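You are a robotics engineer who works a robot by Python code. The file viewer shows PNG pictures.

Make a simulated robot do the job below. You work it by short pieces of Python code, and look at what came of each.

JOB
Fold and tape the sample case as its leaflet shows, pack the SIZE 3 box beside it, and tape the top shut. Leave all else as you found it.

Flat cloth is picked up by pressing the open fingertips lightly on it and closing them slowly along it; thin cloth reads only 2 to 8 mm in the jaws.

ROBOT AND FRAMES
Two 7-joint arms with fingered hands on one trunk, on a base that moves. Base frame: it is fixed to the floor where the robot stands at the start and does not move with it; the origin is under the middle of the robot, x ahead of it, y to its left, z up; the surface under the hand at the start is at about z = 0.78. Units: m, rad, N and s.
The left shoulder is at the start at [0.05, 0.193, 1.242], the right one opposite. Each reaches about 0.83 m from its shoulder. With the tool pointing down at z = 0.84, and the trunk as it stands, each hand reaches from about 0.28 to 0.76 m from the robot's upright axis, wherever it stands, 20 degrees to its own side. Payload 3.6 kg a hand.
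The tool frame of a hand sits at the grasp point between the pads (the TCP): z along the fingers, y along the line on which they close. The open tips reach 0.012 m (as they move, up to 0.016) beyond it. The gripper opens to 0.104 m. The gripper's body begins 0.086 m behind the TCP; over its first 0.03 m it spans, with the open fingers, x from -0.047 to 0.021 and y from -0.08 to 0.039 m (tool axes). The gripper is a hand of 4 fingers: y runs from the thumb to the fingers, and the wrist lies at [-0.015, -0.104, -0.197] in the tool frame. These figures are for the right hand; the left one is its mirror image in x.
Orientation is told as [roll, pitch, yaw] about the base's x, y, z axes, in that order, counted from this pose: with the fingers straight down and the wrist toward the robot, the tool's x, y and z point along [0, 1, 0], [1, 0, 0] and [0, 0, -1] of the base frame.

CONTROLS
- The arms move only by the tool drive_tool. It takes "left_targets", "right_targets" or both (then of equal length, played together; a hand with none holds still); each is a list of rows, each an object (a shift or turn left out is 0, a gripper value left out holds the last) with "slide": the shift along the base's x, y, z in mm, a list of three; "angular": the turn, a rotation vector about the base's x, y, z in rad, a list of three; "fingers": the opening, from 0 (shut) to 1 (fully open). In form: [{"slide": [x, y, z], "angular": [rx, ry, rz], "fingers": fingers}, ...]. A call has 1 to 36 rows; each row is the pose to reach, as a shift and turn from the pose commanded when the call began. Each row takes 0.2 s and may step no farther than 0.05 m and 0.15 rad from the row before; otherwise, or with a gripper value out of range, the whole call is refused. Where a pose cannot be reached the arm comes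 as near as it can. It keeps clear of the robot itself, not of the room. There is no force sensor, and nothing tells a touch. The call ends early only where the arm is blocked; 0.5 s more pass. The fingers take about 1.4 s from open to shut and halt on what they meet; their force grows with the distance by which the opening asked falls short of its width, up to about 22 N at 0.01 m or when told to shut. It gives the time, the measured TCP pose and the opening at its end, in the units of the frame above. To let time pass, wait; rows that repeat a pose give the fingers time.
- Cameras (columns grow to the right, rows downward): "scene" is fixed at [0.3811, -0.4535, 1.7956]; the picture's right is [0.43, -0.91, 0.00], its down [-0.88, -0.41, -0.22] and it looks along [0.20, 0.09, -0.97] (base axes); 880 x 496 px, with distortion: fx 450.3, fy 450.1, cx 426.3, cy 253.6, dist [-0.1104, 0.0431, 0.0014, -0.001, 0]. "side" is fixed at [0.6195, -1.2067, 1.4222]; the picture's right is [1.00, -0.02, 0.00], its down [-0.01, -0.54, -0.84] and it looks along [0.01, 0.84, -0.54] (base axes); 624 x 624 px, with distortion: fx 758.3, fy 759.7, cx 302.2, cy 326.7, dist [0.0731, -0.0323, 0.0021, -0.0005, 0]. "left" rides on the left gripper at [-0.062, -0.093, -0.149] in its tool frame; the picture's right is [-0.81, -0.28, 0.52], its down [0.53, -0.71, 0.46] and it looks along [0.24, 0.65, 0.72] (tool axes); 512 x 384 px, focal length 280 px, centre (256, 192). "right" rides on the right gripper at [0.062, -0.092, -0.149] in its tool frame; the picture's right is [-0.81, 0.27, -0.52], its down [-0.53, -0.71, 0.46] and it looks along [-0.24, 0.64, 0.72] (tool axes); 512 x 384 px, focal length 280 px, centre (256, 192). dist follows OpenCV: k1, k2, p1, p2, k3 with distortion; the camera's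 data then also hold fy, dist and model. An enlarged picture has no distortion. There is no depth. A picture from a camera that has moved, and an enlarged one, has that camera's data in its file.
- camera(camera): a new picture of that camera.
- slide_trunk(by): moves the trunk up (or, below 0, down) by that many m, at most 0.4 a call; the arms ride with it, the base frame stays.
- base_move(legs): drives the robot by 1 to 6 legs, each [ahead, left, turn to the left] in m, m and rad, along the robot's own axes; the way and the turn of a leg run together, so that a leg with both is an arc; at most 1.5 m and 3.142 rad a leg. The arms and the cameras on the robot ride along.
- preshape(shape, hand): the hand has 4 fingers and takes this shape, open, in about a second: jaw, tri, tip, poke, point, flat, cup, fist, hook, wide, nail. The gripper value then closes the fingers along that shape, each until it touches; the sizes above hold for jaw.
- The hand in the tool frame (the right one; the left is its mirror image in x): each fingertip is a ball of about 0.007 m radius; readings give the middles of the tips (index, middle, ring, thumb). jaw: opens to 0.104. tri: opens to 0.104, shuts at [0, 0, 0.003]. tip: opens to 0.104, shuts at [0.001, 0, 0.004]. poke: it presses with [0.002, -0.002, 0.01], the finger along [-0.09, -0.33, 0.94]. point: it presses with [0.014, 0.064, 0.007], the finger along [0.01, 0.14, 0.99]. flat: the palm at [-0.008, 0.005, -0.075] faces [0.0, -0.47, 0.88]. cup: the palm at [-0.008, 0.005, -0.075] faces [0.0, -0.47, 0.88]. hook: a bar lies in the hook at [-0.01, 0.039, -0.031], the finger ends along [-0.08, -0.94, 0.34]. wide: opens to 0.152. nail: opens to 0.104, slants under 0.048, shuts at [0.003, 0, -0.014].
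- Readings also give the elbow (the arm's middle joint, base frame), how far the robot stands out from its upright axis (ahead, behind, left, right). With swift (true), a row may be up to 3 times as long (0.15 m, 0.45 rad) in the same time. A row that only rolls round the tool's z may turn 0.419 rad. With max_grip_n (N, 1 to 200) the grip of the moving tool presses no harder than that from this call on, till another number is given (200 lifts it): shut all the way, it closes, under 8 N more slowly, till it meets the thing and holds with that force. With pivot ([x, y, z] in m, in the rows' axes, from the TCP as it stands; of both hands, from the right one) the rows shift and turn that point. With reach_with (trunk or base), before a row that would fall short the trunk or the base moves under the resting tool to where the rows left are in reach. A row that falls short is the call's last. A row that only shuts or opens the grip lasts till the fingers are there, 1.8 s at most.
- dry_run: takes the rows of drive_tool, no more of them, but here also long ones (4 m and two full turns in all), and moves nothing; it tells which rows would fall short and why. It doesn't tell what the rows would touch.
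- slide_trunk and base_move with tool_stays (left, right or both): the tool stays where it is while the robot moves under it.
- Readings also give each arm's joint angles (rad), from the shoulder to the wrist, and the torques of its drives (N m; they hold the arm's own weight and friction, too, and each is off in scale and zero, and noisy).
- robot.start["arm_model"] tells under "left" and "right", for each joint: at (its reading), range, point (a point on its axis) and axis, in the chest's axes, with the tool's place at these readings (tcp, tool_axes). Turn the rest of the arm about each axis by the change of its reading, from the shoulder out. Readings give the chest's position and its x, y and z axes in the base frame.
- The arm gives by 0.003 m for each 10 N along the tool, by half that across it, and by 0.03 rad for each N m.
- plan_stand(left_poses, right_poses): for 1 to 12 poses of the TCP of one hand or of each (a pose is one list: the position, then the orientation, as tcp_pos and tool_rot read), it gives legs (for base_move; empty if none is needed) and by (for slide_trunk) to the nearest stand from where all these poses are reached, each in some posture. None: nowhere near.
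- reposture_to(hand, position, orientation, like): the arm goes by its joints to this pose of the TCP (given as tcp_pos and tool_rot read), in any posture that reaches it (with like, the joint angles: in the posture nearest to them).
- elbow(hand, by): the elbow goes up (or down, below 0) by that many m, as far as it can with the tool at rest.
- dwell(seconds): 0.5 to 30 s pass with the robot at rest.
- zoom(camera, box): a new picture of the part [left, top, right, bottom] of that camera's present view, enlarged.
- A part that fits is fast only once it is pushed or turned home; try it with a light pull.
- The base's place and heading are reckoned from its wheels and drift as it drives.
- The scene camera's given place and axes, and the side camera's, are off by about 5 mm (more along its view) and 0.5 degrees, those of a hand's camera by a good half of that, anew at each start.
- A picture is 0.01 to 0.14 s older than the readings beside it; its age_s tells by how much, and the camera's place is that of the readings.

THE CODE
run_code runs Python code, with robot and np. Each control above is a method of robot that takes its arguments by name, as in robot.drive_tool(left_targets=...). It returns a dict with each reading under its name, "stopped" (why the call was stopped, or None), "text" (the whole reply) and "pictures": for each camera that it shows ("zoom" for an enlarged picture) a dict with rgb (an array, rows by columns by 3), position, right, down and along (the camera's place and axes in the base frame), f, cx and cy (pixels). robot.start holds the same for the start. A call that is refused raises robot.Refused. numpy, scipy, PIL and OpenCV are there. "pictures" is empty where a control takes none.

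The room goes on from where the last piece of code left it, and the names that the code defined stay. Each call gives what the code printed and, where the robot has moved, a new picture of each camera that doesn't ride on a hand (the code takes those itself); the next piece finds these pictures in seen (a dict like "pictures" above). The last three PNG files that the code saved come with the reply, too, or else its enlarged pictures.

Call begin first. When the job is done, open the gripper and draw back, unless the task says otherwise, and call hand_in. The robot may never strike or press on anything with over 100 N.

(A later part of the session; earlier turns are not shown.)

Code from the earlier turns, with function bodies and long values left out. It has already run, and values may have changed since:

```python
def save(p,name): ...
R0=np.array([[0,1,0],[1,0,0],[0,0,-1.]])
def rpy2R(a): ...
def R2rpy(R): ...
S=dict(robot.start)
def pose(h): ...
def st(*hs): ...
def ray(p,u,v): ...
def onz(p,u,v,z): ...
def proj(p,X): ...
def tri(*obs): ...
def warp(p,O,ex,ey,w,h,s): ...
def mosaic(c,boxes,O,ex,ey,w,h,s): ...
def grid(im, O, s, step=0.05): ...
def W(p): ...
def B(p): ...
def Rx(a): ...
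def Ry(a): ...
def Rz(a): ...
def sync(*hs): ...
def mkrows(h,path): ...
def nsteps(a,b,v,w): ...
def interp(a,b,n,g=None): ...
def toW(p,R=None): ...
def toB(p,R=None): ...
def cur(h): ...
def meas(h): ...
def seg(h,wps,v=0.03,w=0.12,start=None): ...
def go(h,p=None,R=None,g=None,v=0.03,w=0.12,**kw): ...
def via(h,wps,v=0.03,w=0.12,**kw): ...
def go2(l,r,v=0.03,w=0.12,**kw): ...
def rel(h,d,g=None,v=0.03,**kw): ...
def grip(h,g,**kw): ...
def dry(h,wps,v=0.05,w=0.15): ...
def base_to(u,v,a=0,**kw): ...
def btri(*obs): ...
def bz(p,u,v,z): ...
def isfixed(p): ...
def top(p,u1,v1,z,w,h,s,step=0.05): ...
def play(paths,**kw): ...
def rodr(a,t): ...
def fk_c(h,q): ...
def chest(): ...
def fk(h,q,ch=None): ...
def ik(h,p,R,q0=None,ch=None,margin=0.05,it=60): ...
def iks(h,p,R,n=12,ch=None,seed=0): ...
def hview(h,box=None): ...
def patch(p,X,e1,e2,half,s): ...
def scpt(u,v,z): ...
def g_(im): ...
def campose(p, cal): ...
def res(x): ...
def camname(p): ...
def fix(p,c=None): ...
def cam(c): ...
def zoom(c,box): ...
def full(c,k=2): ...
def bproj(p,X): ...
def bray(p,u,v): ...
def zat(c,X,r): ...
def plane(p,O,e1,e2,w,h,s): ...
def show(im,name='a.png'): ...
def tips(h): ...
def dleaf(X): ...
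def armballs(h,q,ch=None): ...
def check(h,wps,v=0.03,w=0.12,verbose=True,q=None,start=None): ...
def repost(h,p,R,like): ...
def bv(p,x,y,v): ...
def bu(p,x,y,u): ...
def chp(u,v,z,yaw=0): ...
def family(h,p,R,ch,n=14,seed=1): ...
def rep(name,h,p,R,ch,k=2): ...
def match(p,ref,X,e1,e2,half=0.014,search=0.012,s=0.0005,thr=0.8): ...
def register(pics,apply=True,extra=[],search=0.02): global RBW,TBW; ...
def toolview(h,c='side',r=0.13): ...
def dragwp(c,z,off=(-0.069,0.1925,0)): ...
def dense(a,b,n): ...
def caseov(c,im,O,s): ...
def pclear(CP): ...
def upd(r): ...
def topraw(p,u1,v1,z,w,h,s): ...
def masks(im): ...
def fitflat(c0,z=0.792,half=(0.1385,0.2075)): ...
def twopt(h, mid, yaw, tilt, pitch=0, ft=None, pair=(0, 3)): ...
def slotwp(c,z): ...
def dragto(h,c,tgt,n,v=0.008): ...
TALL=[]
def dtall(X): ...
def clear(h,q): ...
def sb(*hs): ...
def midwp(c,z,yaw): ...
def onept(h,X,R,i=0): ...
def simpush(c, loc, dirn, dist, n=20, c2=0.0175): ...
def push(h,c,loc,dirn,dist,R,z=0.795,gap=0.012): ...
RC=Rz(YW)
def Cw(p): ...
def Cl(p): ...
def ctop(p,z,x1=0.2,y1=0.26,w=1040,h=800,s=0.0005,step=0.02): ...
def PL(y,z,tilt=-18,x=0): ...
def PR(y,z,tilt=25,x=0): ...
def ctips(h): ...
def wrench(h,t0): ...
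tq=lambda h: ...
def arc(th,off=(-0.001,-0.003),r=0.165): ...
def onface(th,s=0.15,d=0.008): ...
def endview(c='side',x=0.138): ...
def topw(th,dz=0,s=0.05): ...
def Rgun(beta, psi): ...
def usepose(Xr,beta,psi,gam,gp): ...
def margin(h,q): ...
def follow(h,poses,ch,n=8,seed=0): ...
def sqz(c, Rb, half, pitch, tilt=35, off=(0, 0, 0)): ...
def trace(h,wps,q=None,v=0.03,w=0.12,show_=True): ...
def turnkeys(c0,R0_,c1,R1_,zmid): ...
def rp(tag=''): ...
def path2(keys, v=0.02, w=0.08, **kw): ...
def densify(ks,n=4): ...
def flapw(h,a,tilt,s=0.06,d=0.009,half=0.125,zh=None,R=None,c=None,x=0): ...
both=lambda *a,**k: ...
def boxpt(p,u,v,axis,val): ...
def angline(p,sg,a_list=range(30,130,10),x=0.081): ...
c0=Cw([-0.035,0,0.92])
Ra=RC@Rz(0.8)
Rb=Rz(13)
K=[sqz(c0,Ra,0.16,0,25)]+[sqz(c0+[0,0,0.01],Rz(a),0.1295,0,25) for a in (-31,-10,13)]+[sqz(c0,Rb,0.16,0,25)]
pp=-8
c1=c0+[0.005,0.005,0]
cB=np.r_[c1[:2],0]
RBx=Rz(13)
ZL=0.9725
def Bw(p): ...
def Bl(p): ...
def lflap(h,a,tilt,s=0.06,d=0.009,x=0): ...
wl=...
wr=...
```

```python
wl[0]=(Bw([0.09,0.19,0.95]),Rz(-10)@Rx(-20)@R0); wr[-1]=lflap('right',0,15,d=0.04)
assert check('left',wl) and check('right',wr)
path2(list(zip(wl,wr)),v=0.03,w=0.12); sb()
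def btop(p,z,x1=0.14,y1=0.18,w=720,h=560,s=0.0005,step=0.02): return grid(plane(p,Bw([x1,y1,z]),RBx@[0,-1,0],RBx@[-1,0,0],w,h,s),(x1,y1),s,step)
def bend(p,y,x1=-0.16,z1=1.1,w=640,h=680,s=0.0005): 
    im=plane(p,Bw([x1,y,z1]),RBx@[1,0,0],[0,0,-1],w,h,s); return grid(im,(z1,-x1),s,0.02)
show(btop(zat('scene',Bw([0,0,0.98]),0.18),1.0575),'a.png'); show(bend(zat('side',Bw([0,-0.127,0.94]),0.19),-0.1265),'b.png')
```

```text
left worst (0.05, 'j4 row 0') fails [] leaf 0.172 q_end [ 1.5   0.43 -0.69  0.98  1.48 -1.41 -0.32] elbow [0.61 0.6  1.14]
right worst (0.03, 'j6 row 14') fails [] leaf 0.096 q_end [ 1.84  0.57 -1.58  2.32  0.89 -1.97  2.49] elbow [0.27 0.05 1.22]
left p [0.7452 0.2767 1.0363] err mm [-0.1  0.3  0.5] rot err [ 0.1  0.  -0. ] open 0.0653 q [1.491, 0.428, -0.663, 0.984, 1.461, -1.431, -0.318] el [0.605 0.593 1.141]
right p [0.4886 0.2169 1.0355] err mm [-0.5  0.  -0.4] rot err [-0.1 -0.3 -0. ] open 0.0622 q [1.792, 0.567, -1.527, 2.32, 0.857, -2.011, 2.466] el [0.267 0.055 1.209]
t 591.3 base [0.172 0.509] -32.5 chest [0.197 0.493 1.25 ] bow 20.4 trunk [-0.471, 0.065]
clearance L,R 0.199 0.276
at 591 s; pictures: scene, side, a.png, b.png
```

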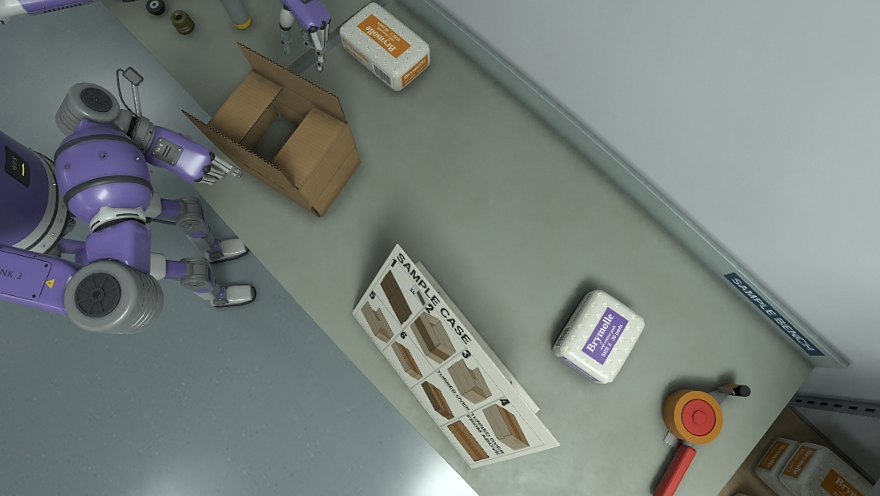

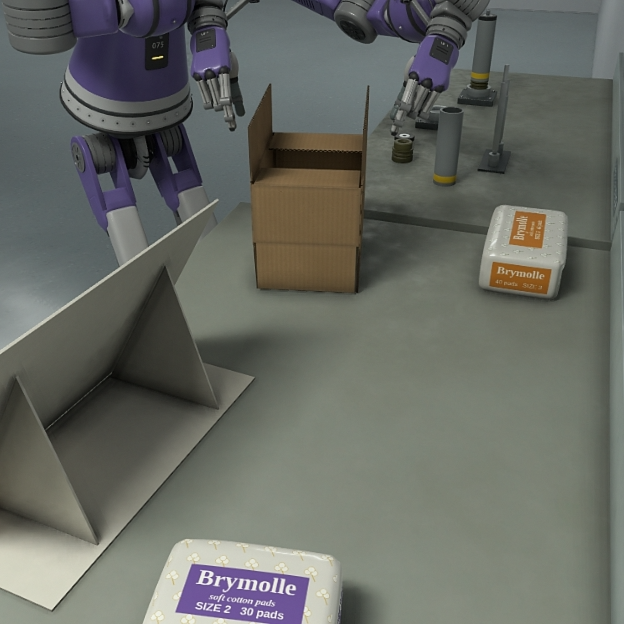

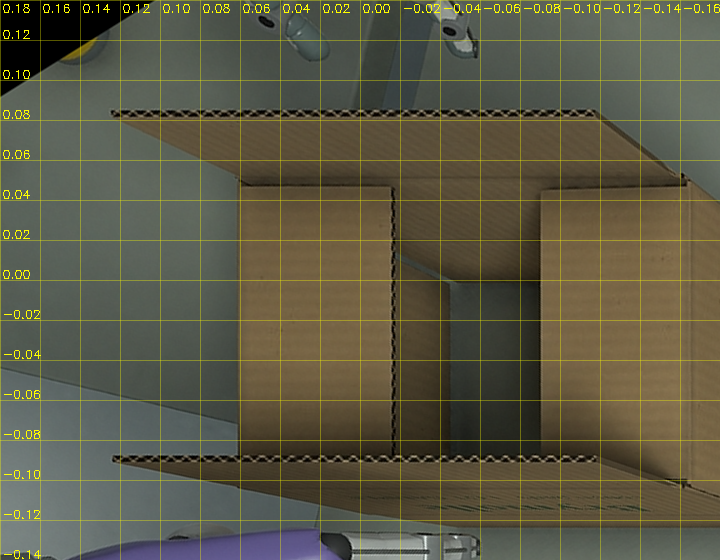

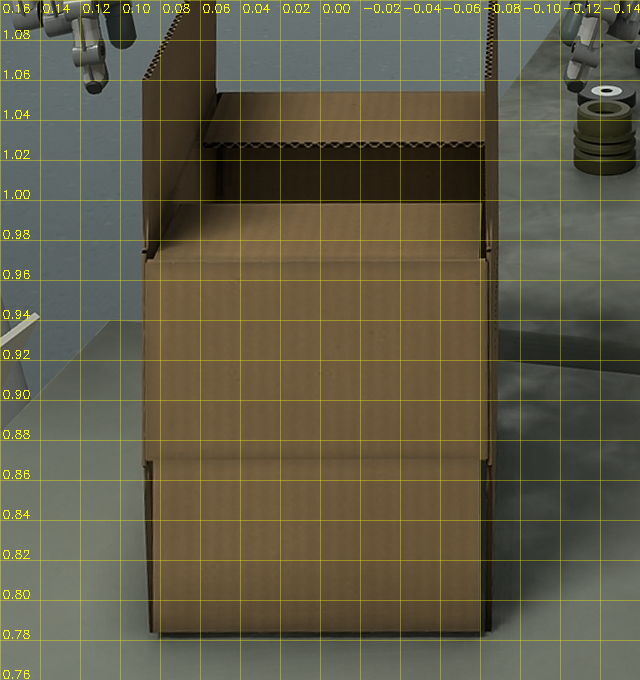

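```python
cB=Bw([-0.0015,0.002,0]); ZL=0.9735
def lflap(h,a,tilt,s=0.055,d=0.009,x=0): return flapw(h,a,tilt,s,d,half=0.0865,zh=ZL,R=RBx@Rz(-90),x=x)
def lb(a,d=0.009): 
    s=0.06-0.01*a/90; return lflap('left',a,25,s,d),lflap('right',a,min(24,17+a/8),s,d)
assert check('right',[lb(a)[1] for a in (0,20,45,70,90)])
path2([lb(0,0.014)],v=0.01); tL,tR=tq('left'),tq('right')
def btips(h): return np.array([Bl(t) for t in tips(h)]).round(4)
def rp(tag=''): print(tag,'L',btips('left')[[0,3]].ravel(),RBx.T@RC@wrench('left',tL),'R',btips('right')[[0,3]].ravel(),RBx.T@RC@wrench('right',tR))
np.set_printoptions(precision=3)
path2([lb(a) for a in range(6,50,7)],v=0.008); rp(); a_=bend(zat('side',Bw([0,-0.127,0.94]),0.19),-0.1265)
path2([lb(a) for a in range(55,84,7)],v=0.008); rp(); b_=bend(zat('side',Bw([0,-0.127,0.94]),0.19),-0.1265); show(np.hstack([a_,b_]))
```

```text
right worst (0.03, 'j6 row 0') fails [] leaf 0.278 q_end [ 1.71  0.42 -1.63  2.06  0.61 -1.8   2.51] elbow [0.3  0.08 1.18]
 L [ 0.053 -0.037  1.019  0.054  0.039  1.016] [6.503 0.595 5.   ] R [-0.052 -0.038  1.019 -0.055  0.039  1.019] [-7.637  0.107  3.   ]
 L [ 0.039 -0.039  0.993  0.036  0.039  0.993] [3.239 3.126 8.7  ] R [-0.038 -0.038  0.992 -0.035  0.041  0.993] [-2.83  0.27  4.2 ]
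at 596 s; pictures: scene, side, a.png
```

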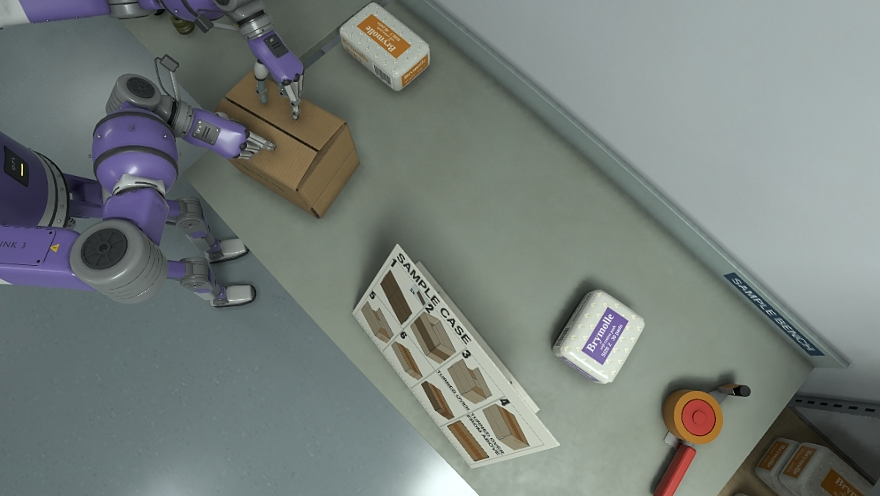

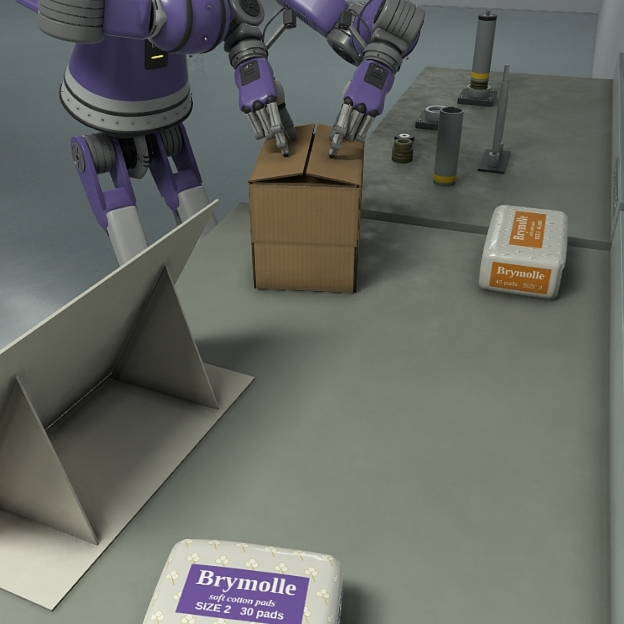

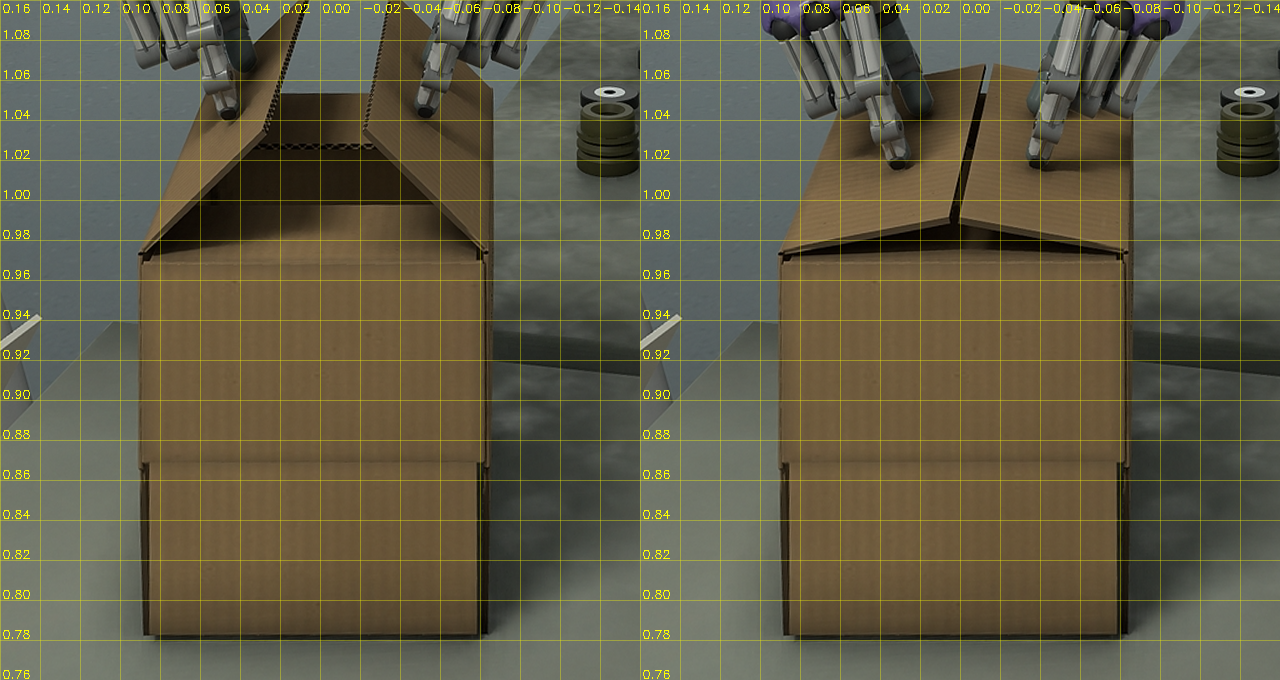

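```python
path2([lb(88),lb(92)],v=0.004); rp(); path2([lb(96)],v=0.004); rp(); a_=bend(zat('side',Bw([0,-0.127,0.94]),0.19),-0.1265)
upd(robot.dwell(seconds=15))
path2([lb(a) for a in (88,78,68,60)]+[lb(55,0.03)],v=0.008); b_=bend(zat('side',Bw([0,-0.127,0.94]),0.19),-0.1265); show(np.hstack([a_,b_]))
```

```text
L [ 0.036 -0.039  0.984  0.034  0.04   0.983] [1.119 2.692 9.   ] R [-0.036 -0.037  0.985 -0.034  0.04   0.987] [-0.992  0.561  6.5  ]
 L [ 0.037 -0.039  0.983  0.035  0.039  0.983] [ 2.183  2.06  13.1  ] R [-0.037 -0.04   0.982 -0.034  0.037  0.983] [-0.776 -0.357  7.6  ]
at 615 s; pictures: scene, side, a.png
```

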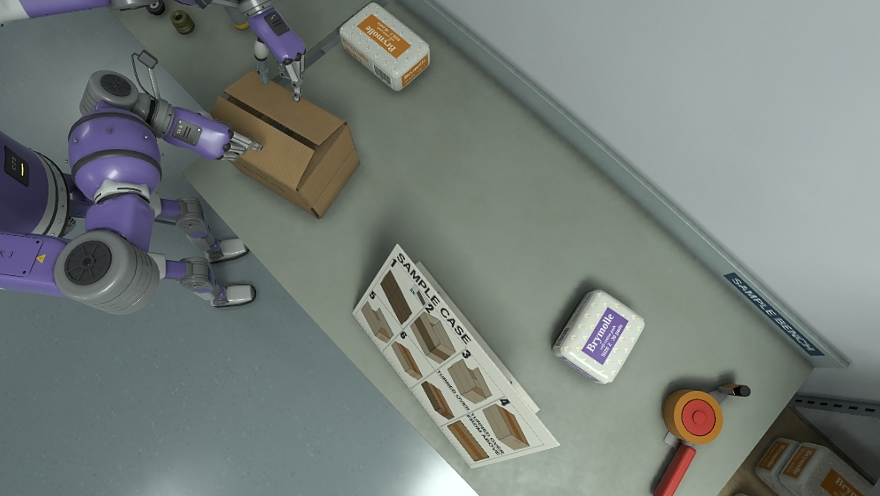

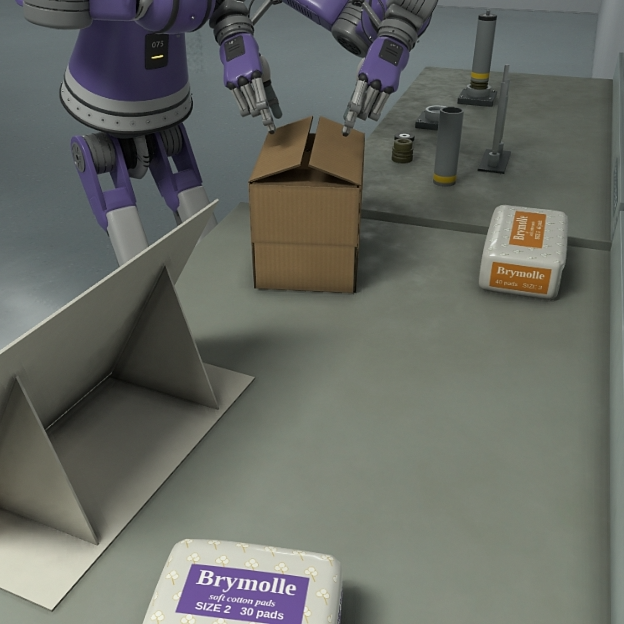

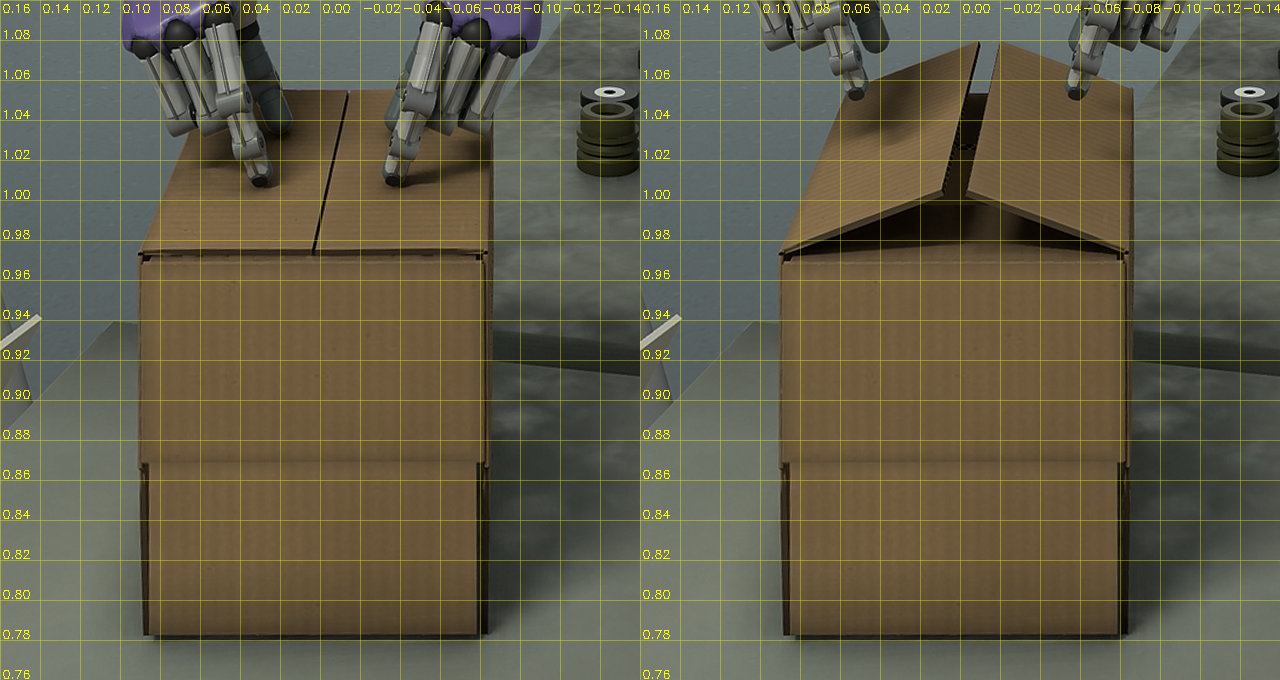

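```python
cB=Bw([-0.003,0,0]); STAND=(0.170,0.512,-32)
wl=[(Bw([0.12,0.02,1.08]),Rz(-70)@Rx(-20)@R0),(np.array([0.70,0.42,1.16]),Rz(-35)@Ry(-15)@R0)]
wr=[(Bw([-0.10,-0.06,1.07]),Rz(-60)@Rx(20)@Ry(-10)@R0),(np.array([0.50,0.03,1.18]),Rz(-25)@Ry(-15)@R0)]
assert check('left',wl) and check('right',wr)
path2(list(zip(wl,wr)),v=0.03,w=0.12); sb()
base_to(0.10,0.50,-32); base_to(0.10,0.2,-32); base_to(0.10,0.0,0); sb()
base_to(0.14,-0.60,0); sb()
```

```text
left worst (0.24, 'j4 row 9') fails [] leaf 0.178 q_end [ 1.37  0.98 -0.61  2.27  0.86 -1.61  0.87] elbow [0.59 0.76 1.17]
right worst (0.18, 'j4 row 2') fails [] leaf 0.188 q_end [ 2.36  1.16 -1.76  2.06  1.14 -1.05  0.92] elbow [0.08 0.01 1.3 ]
left p [0.7   0.42  1.161] err mm [-0.5  0.5  0.8] rot err [-0.  -0.2  0.1] open 0.0621 q [1.372, 0.972, -0.602, 2.272, 0.852, -1.62, 0.867] el [0.596 0.762 1.167]
right p [0.498 0.03  1.18 ] err mm [-1.8  0.4  0.1] rot err [ 0.3 -0.2  0. ] open 0.0637 q [2.33, 1.171, -1.717, 2.063, 1.143, -1.059, 0.909] el [0.077 0.015 1.302]
t 617.9 base [0.172 0.509] -32.5 chest [0.196 0.493 1.252] bow 20.2 trunk [-0.471, 0.065]
clearance L,R 0.221 0.191
base stop: None
base stop: None
base stop: None
left p [0.595 0.206 1.159] err mm [0. 0. 0.] rot err [0. 0. 0.] open 0.0621 q [1.374, 0.97, -0.604, 2.271, 0.853, -1.621, 0.866] el [0.323 0.44  1.167]
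right p [ 0.636 -0.231  1.179] err mm [0. 0. 0.] rot err [0. 0. 0.] open 0.0637 q [2.33, 1.169, -1.717, 2.065, 1.138, -1.063, 0.915] el [ 0.285 -0.469  1.3  ]
t 627.2 base [ 0.101 -0.001] 0.2 chest [ 0.13  -0.002  1.253] bow 20.2 trunk [-0.471, 0.065]
clearance L,R 0.34 0.121
base stop: None
left p [ 0.628 -0.385  1.161] err mm [0. 0. 0.] rot err [0. 0. 0.] open 0.0621 q [1.374, 0.97, -0.604, 2.271, 0.853, -1.621, 0.866] el [ 0.357 -0.152  1.167]
right p [ 0.668 -0.822  1.179] err mm [0. 0. 0.] rot err [0. 0. 0.] open 0.0637 q [2.33, 1.169, -1.717, 2.065, 1.138, -1.061, 0.915] el [ 0.318 -1.062  1.303]
t 632.7 base [ 0.134 -0.592] -0.1 chest [ 0.162 -0.592  1.252] bow 20.2 trunk [-0.471, 0.065]
clearance L,R 0.1 0.298
at 633 s; pictures: scene, side
```

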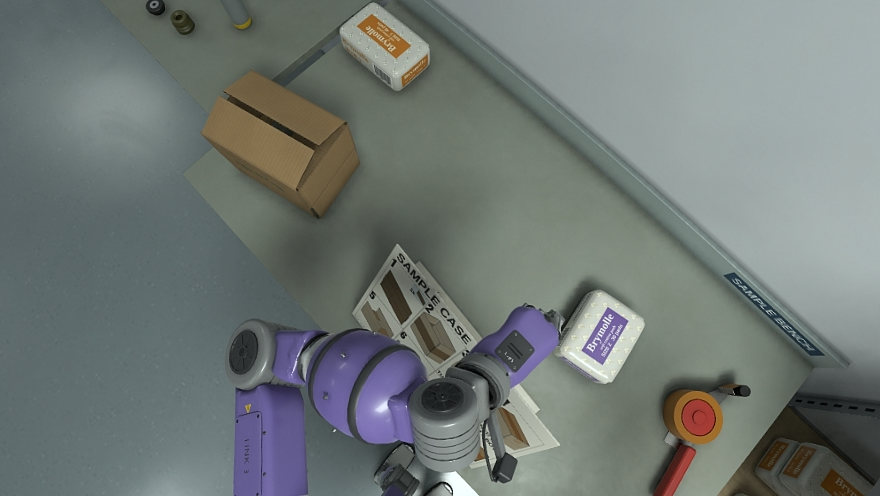

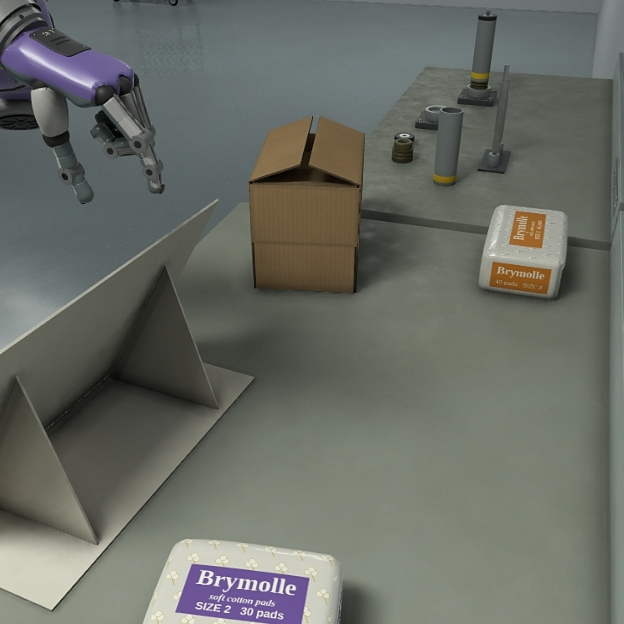

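```python
go2(([0.50,-0.30,1.22],Rz(-35)@Ry(-10)@R0),([0.60,-0.84,1.10],R0)); sb()
pl=full('left'); pr=full('right'); register([pl],search=0.03)
pl=full('left'); pr=full('right'); show(pl,'a.png'); show(pr,'b.png')
```

```text
left p [ 0.499 -0.301  1.22 ] err mm [-0.9 -0.7 -0.3] rot err [ 0.1 -0.2 -0. ] open 0.0621 q [1.244, 1.843, -0.449, 2.206, 2.073, -1.009, -0.108] el [ 0.144 -0.094  1.308]
right p [ 0.6   -0.841  1.099] err mm [ 0.2 -1.  -0.9] rot err [ 0.   0.1 -0.1] open 0.0637 q [2.251, 1.241, -1.763, 2.194, 1.185, -1.243, 1.03] el [ 0.303 -1.068  1.279]
t 634.6 base [ 0.134 -0.592] -0.1 chest [ 0.163 -0.593  1.253] bow 20.1 trunk [-0.471, 0.065]
clearance L,R 0.175 0.281
register n 53 du,dv mm [1.6 8.5] dyaw 0.3 median res mm 0.52
at 635 s; pictures: scene, side, a.png, b.png
```

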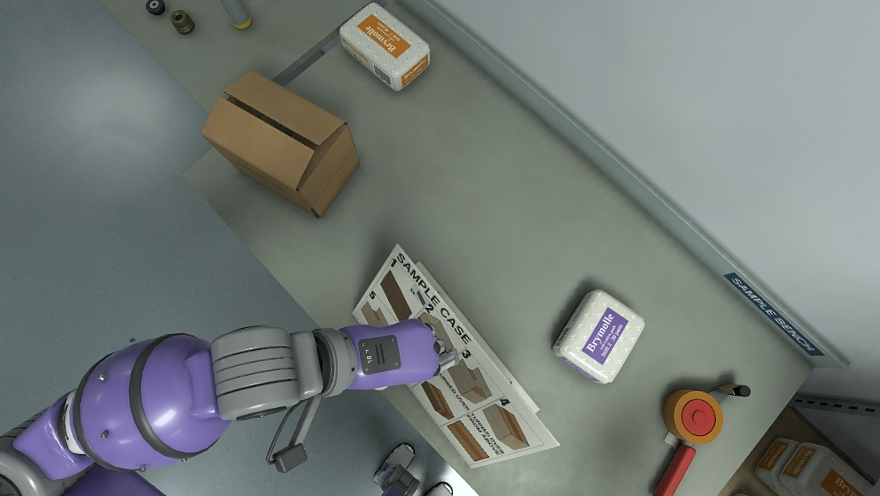

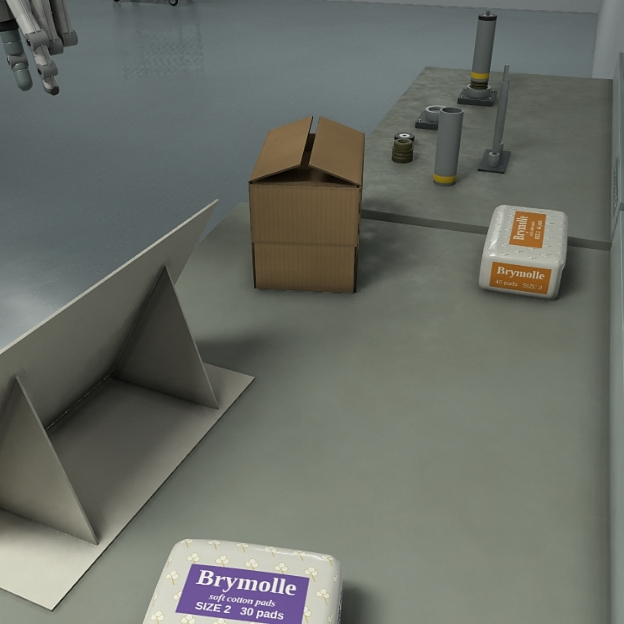

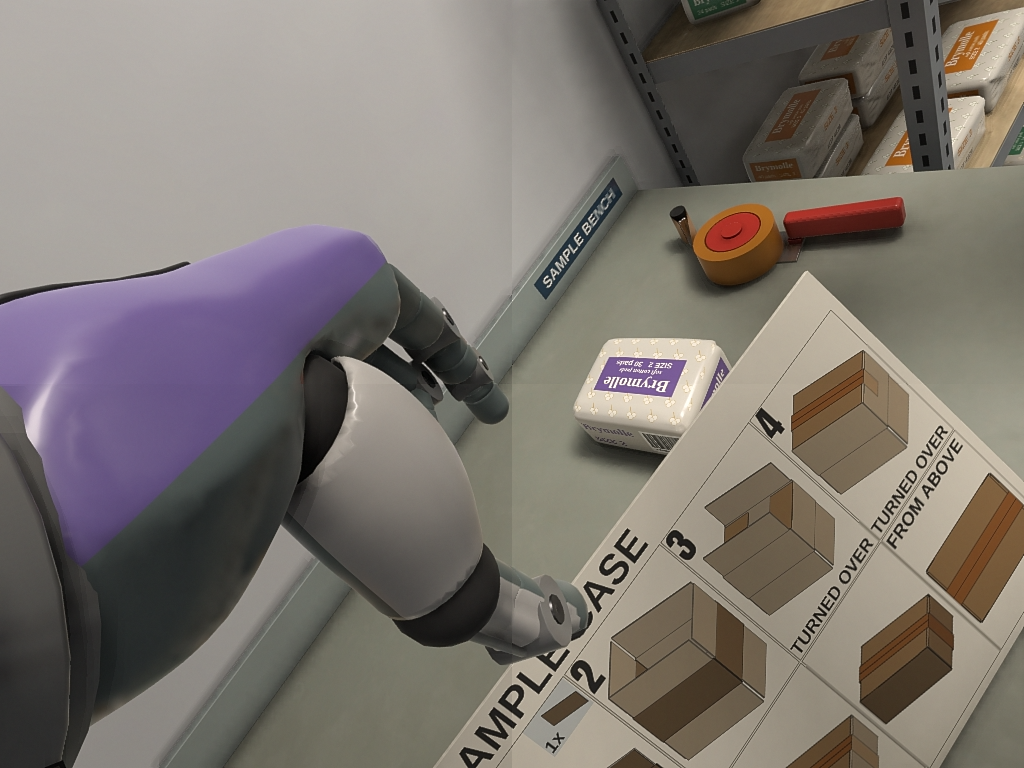

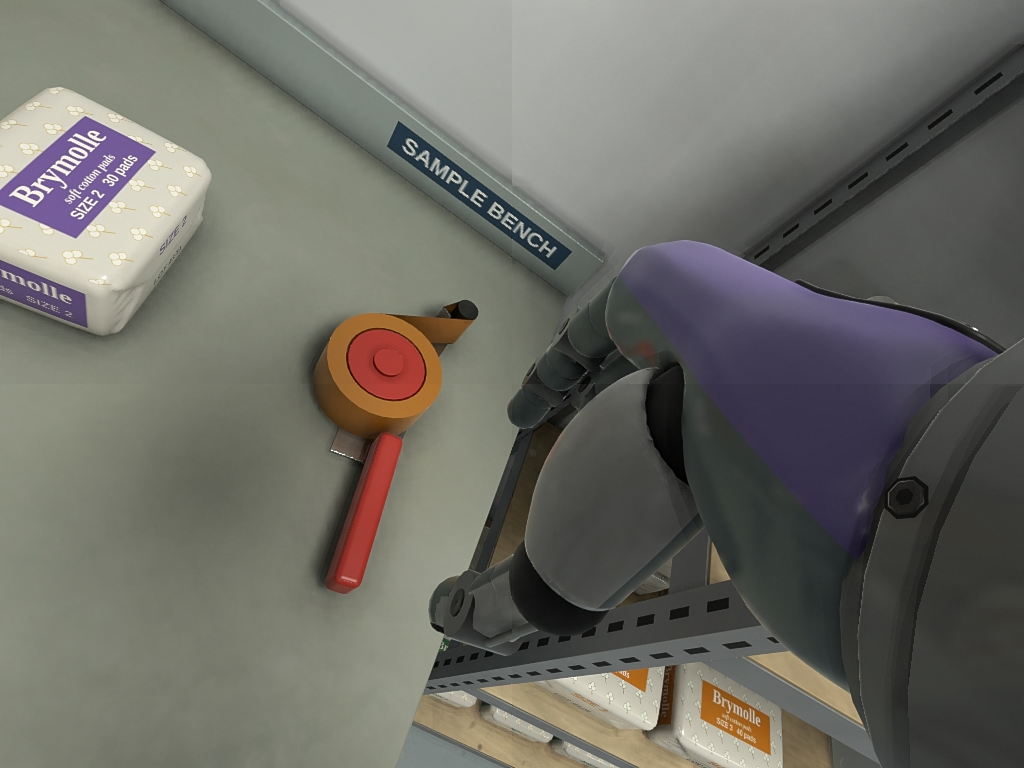

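```python
def vline(*obs):
    A=[];b=[]
    for p,u,v in obs:
        o,d=bray(p,u,v); n=np.array([-d[1],d[0]]); n/=np.linalg.norm(n); A.append(n); b.append(n@o[:2])
    return np.linalg.lstsq(np.array(A),np.array(b),rcond=None)[0]
print('upright corner',vline((pl,935,100),(pr,650,634)))
zl=zoom('left',[320,80,470,160]); zr=zoom('right',[140,140,250,310]); zs=zat('scene',[0.8,-0.8,0.82],0.13)
show(zl,'a.png'); show(zr,'b.png'); show(zs,'c.png')
```

```text
upright corner [ 0.663 -1.036]
at 635 s; pictures: a.png, b.png, c.png
```

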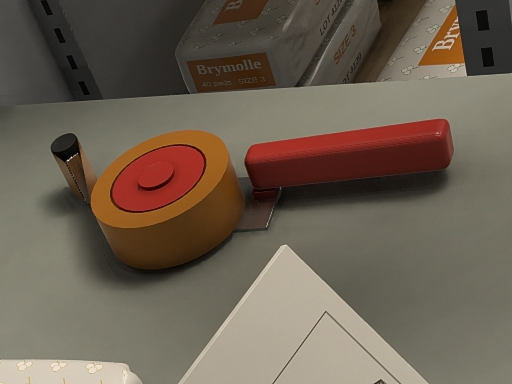

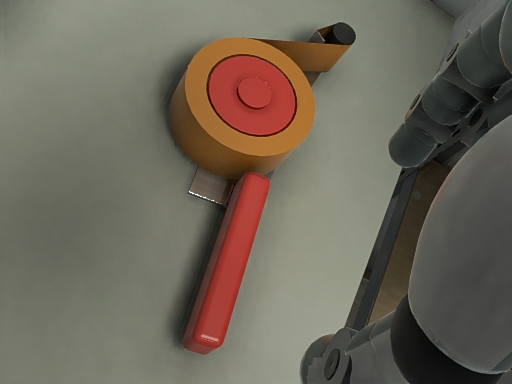

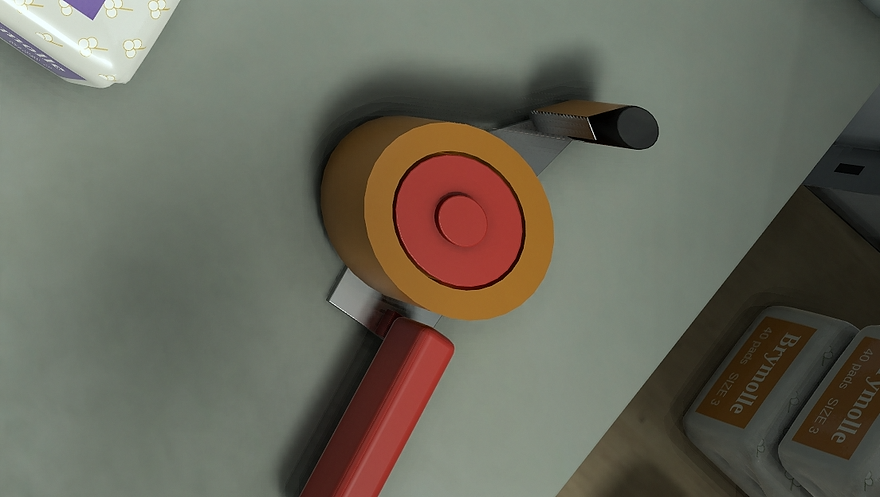

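```python
np.set_printoptions(precision=4)
print('roller top',btri((zl,64,143),(zr,343,34),(zs,637,127)))
print('hub top',btri((zl,155,173),(zr,255,92),(zs,463,220)))
print('core top',btri((zl,159,178),(zr,252,95),(zs,459,220)))
print('plate corner',btri((zl,267,229),(zr,189,191),(zs,329,299)))
print('handle front top',btri((zl,252,147),(zr,259,177),(zs,443,337)))
print('handle butt top',btri((zl,443,123),(zr,210,338)))
print('blade tip top',btri((zr,316,31),(zs,590,118)))
TALL.append((0.68,-1.05,2.0,0.025)); TALL.append((0.85,-1.06,2.0,0.025)); TALL.append((1.0,-1.06,2.0,0.025))
GC=np.array([0.815,-0.79,0.822])
for b in ((0.22,-0.62,0),(0.26,-0.6,0),(0.26,-0.55,-10),(0.24,-0.66,15)):
  for zc in (1.25,1.19):
    ch=chp(b[0],b[1],zc,b[2])
    for gam in (90,110,125): rep('%s %.2f g%d'%(b,zc,gam),'right',GC,Rz(gam)@R0,ch,1)
```

```text
roller top (array([ 0.9298, -0.8332,  0.8387]), [0.0008, 0.0018, 0.0012])
hub top (array([ 0.8161, -0.7915,  0.8423]), [0.0009, 0.0013, 0.0007])
core top (array([ 0.8154, -0.7917,  0.8374]), [0.0005, 0.0013, 0.0013])
plate corner (array([ 0.7417, -0.7913,  0.7848]), [0.0004, 0.0003, 0.0006])
handle front top (array([ 0.7587, -0.828 ,  0.8319]), [0.002, 0.0018, 0.0027])
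handle butt top (array([ 0.6364, -0.8489,  0.8319]), [0.0004, 0.0004])
blade tip top (array([ 0.9153, -0.811 ,  0.8364]), [0.0018, 0.0018])
(0.22, -0.62, 0) 1.25 g90 NONE
(0.22, -0.62, 0) 1.25 g110 NONE
(0.22, -0.62, 0) 1.25 g125 NONE
(0.22, -0.62, 0) 1.19 g90 (0.75, 0.315, array([ 1.73,  0.56, -1.52,  0.87,  2.11, -1.17, -1.48]), array([ 0.56, -0.95,  1.1 ]))
(0.22, -0.62, 0) 1.19 g110 (0.35, 0.265, array([ 1.71,  0.29, -1.25,  0.38,  1.87, -1.56, -1.92]), array([ 0.58, -0.88,  1.09]))
(0.22, -0.62, 0) 1.19 g125 NONE
(0.26, -0.6, 0) 1.25 g90 (0.79, 0.305, array([ 1.41,  0.56, -1.28,  0.82,  1.93, -1.19, -1.56]), array([ 0.56, -0.93,  1.11]))
(0.26, -0.6, 0) 1.25 g110 (0.16, 0.238, array([ 1.52,  0.24, -1.3 ,  0.19,  1.92, -1.51, -2.1 ]), array([ 0.6 , -0.84,  1.13]))
(0.26, -0.6, 0) 1.25 g125 NONE
(0.26, -0.6, 0) 1.19 g90 (0.81, 0.296, array([ 1.58,  0.73, -1.28,  1.16,  1.9 , -1.2 , -1.34]), array([ 0.56, -0.98,  1.08]))
(0.26, -0.6, 0) 1.19 g110 (0.63, 0.286, array([ 1.74,  0.59, -1.54,  0.91,  2.12, -1.37, -1.76]), array([ 0.59, -0.94,  1.1 ]))
(0.26, -0.6, 0) 1.19 g125 (0.51, 0.271, array([ 1.84,  0.45, -1.81,  0.7 ,  2.31, -1.5 , -2.07]), array([ 0.62, -0.9 ,  1.11]))
(0.26, -0.55, -10) 1.25 g90 NONE
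(0.26, -0.55, -10) 1.25 g110 NONE
(0.26, -0.55, -10) 1.25 g125 NONE
(0.26, -0.55, -10) 1.19 g90 (0.74, 0.27, array([ 1.74,  0.47, -1.52,  0.8 ,  2.11, -1.27, -1.59]), array([ 0.55, -0.91,  1.09]))
(0.26, -0.55, -10) 1.19 g110 NONE
(0.26, -0.55, -10) 1.19 g125 NONE
(0.24, -0.66, 15) 1.25 g90 (0.95, 0.339, array([ 1.25,  0.85, -1.16,  1.1 ,  1.9 , -1.06, -1.37]), array([ 0.57, -0.99,  1.11]))
(0.24, -0.66, 15) 1.25 g110 (0.72, 0.323, array([ 1.4 ,  0.72, -1.33,  0.83,  2.03, -1.29, -1.77]), array([ 0.6 , -0.95,  1.12]))
(0.24, -0.66, 15) 1.25 g125 (0.53, 0.302, array([ 1.48,  0.57, -1.42,  0.57,  2.05, -1.48, -2.07]), array([ 0.62, -0.91,  1.13]))
(0.24, -0.66, 15) 1.19 g90 (0.94, 0.31, array([ 1.47,  1.01, -1.23,  1.36,  1.93, -1.05, -1.21]), array([ 0.58, -1.03,  1.09]))
(0.24, -0.66, 15) 1.19 g110 (0.7, 0.309, array([ 1.55,  0.89, -1.27,  1.16,  1.99, -1.31, -1.57]), array([ 0.61, -0.99,  1.09]))
(0.24, -0.66, 15) 1.19 g125 (0.6, 0.302, array([ 1.73,  0.8 , -1.56,  1.  ,  2.15, -1.41, -1.86]), array([ 0.63, -0.97,  1.11]))
at 635 s; pictures: none, as the robot has not moved
```

```python
GO=np.array([0.8157,-0.7916]); GRl=np.array([0.9298,-0.8332]); gd=(GRl-GO)/np.linalg.norm(GRl-GO); GL=np.linalg.norm(GRl-GO); print(GL)
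GAM=90; Rg=Rz(GAM)@R0
go('right',[0.62,-0.78,1.0],Rz(30)@R0)
r=upd(robot.slide_trunk(by=-0.06,tool_stays='both')); sync()
upd(robot.preshape(shape='wide',hand='right')); grip('right',0.9)
base_to(0.134,-0.575,0); sb()
w=[([0.66,-0.79,0.94],Rz(65)@R0),([0.70,-0.79,0.90],Rg)]; trace('right',w)
```

```text
0.12144698431826129
base stop: None
left p [ 0.4988 -0.2829  1.2199] err mm [0. 0. 0.] rot err [0. 0. 0.] open 0.0621 q [1.246, 1.854, -0.124, 2.112, 2.19, -1.183, -0.072] el [ 0.161 -0.083  1.261]
right p [ 0.6188 -0.771   1.0004] err mm [0. 0. 0.] rot err [0. 0. 0.] open 0.1388 q [2.269, 1.197, -1.773, 2.136, 1.342, -0.953, 0.513] el [ 0.337 -1.048  1.209]
t 641.1 base [ 0.136 -0.572] 0.3 chest [ 0.184 -0.576  1.191] bow 27.1 trunk [-0.414, 0.122]
clearance L,R 0.176 0.161
   r [ 2.07  1.07 -1.74  1.67  1.97 -0.89 -0.7 ] err 0.0 step 0.21 clear 0.081
Traceback (most recent call last):
  File "code94", line 8, in <module>
    w=[([0.66,-0.79,0.94],Rz(65)@R0),([0.70,-0.79,0.90],Rg)]; trace('right',w)
                                                              ~~~~~^^^^^^^^^^^
  File "code72", line 5, in trace
    n=nsteps(a,wp,v,w); e_=0; st_=0
  File "code7", line 23, in nsteps
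    return max(1,int(np.ceil(np.linalg.norm(b[0]-a[0])/v-1e-6)),int(np.ceil(Rot.from_matrix(b[1]@a[1].T).magnitude()/w-1e-6)))
                                            ~~~~^~~~~
TypeError: unsupported operand type(s) for -: 'list' and 'list'
at 641 s; pictures: scene, side
```

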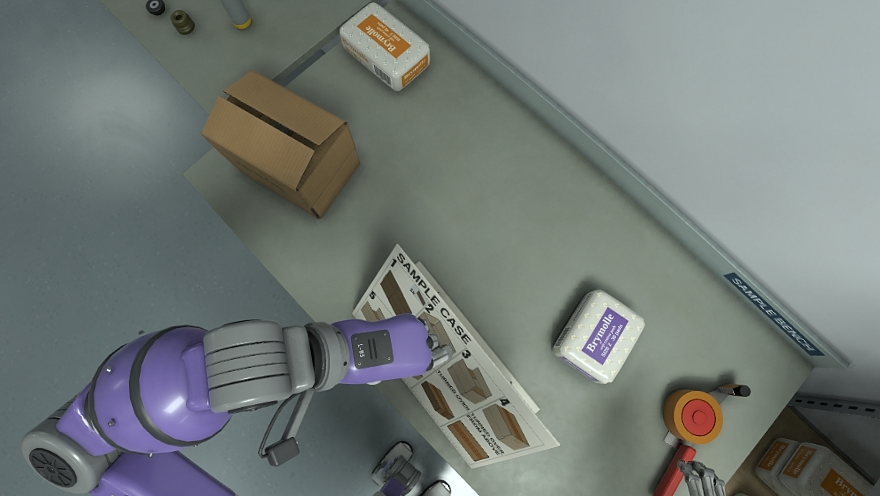

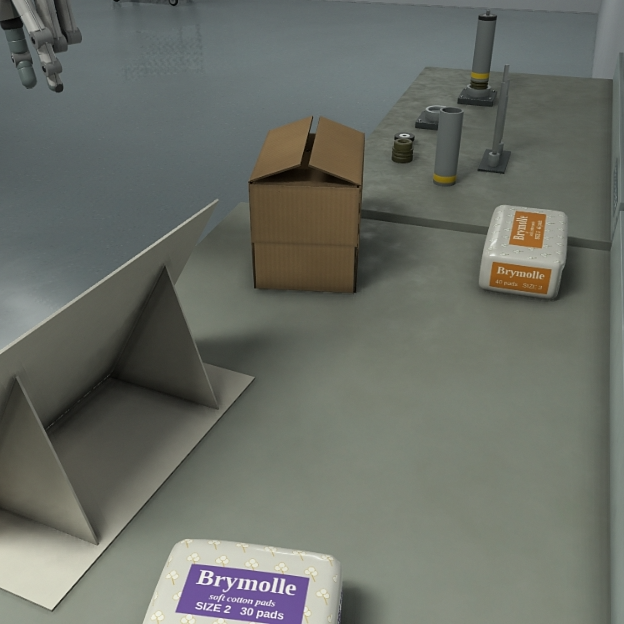

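```python
A=np.array
w=[(A([0.66,-0.78,0.94]),Rz(65)@R0),(A([0.705,-0.785,0.89]),Rg)]; trace('right',w)
via('right',w); sb('right')
b=armballs('right',S['right_joint angles']); b[:,0]+=0.11; print((dtall(b[:,:3])-b[:,3]).round(3))
```

```text
r [ 2.07  1.06 -1.74  1.68  1.95 -0.87 -0.67] err 0.0 step 0.21 clear 0.087
   r [ 1.9   0.76 -1.65  1.12  2.2  -1.19 -1.4 ] err 0.0 step 0.2 clear 0.053
right p [ 0.7046 -0.7836  0.8903] err mm [-0.4  1.4  0.3] rot err [-0.2 -0.1  0.3] open 0.1388 q [1.892, 0.763, -1.611, 1.124, 2.175, -1.208, -1.386] el [ 0.447 -0.964  1.14 ]
t 643.6 base [ 0.136 -0.572] 0.3 chest [ 0.185 -0.575  1.188] bow 27.2 trunk [-0.414, 0.122]
clearance L,R 0.175 0.055
[0.383 0.305 0.228 0.15  0.06  0.041 0.037 0.055 0.09  0.098 0.137 0.184
 0.226 0.141 0.274 0.185]
at 644 s; pictures: scene, side
```

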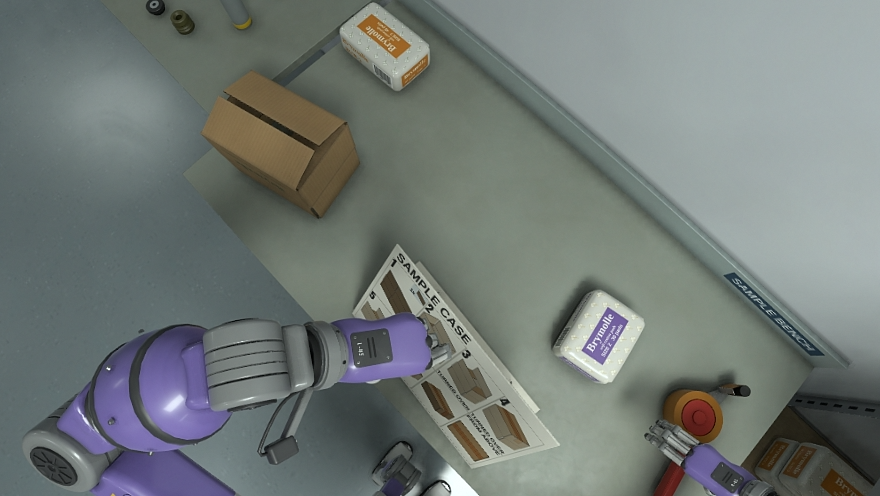

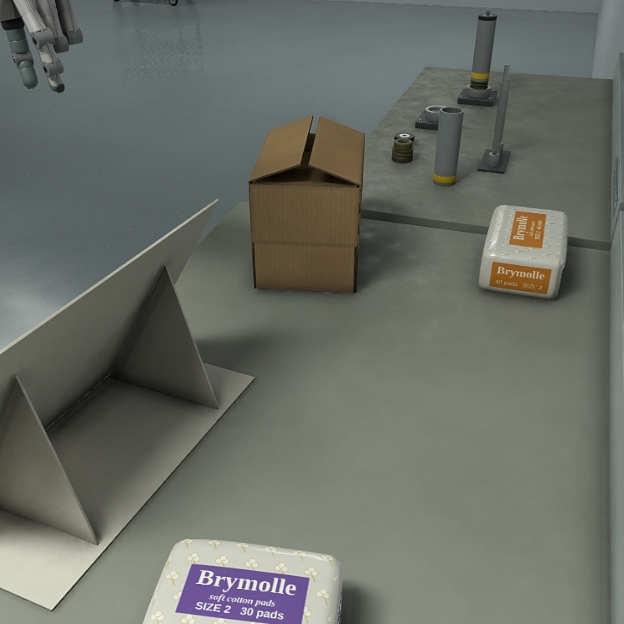

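```python
base_to(0.25,-0.56,0.3); register([full('left')]); sb()
pr=full('right'); show(top(pr,0.98,-0.68,0.837,550,900,0.0004,0.02),'a.png'); show(pr,'b.png')
```

```text
base stop: None
register n 9 du,dv mm [-0.8  1.6] dyaw -0.01 median res mm 0.09
left p [ 0.614  -0.2687  1.2189] err mm [0. 0. 0.] rot err [0. 0. 0.] open 0.0621 q [1.243, 1.855, -0.115, 2.108, 2.192, -1.185, -0.072] el [ 0.276 -0.071  1.258]
right p [ 0.8195 -0.7715  0.8896] err mm [0. 0. 0.] rot err [0. 0. 0.] open 0.1388 q [1.892, 0.764, -1.613, 1.127, 2.173, -1.204, -1.381] el [ 0.558 -0.949  1.143]
t 645.4 base [ 0.251 -0.564] 0.2 chest [ 0.299 -0.563  1.189] bow 27.2 trunk [-0.412, 0.124]
clearance L,R 0.165 0.049
at 645 s; pictures: scene, side, a.png, b.png
```

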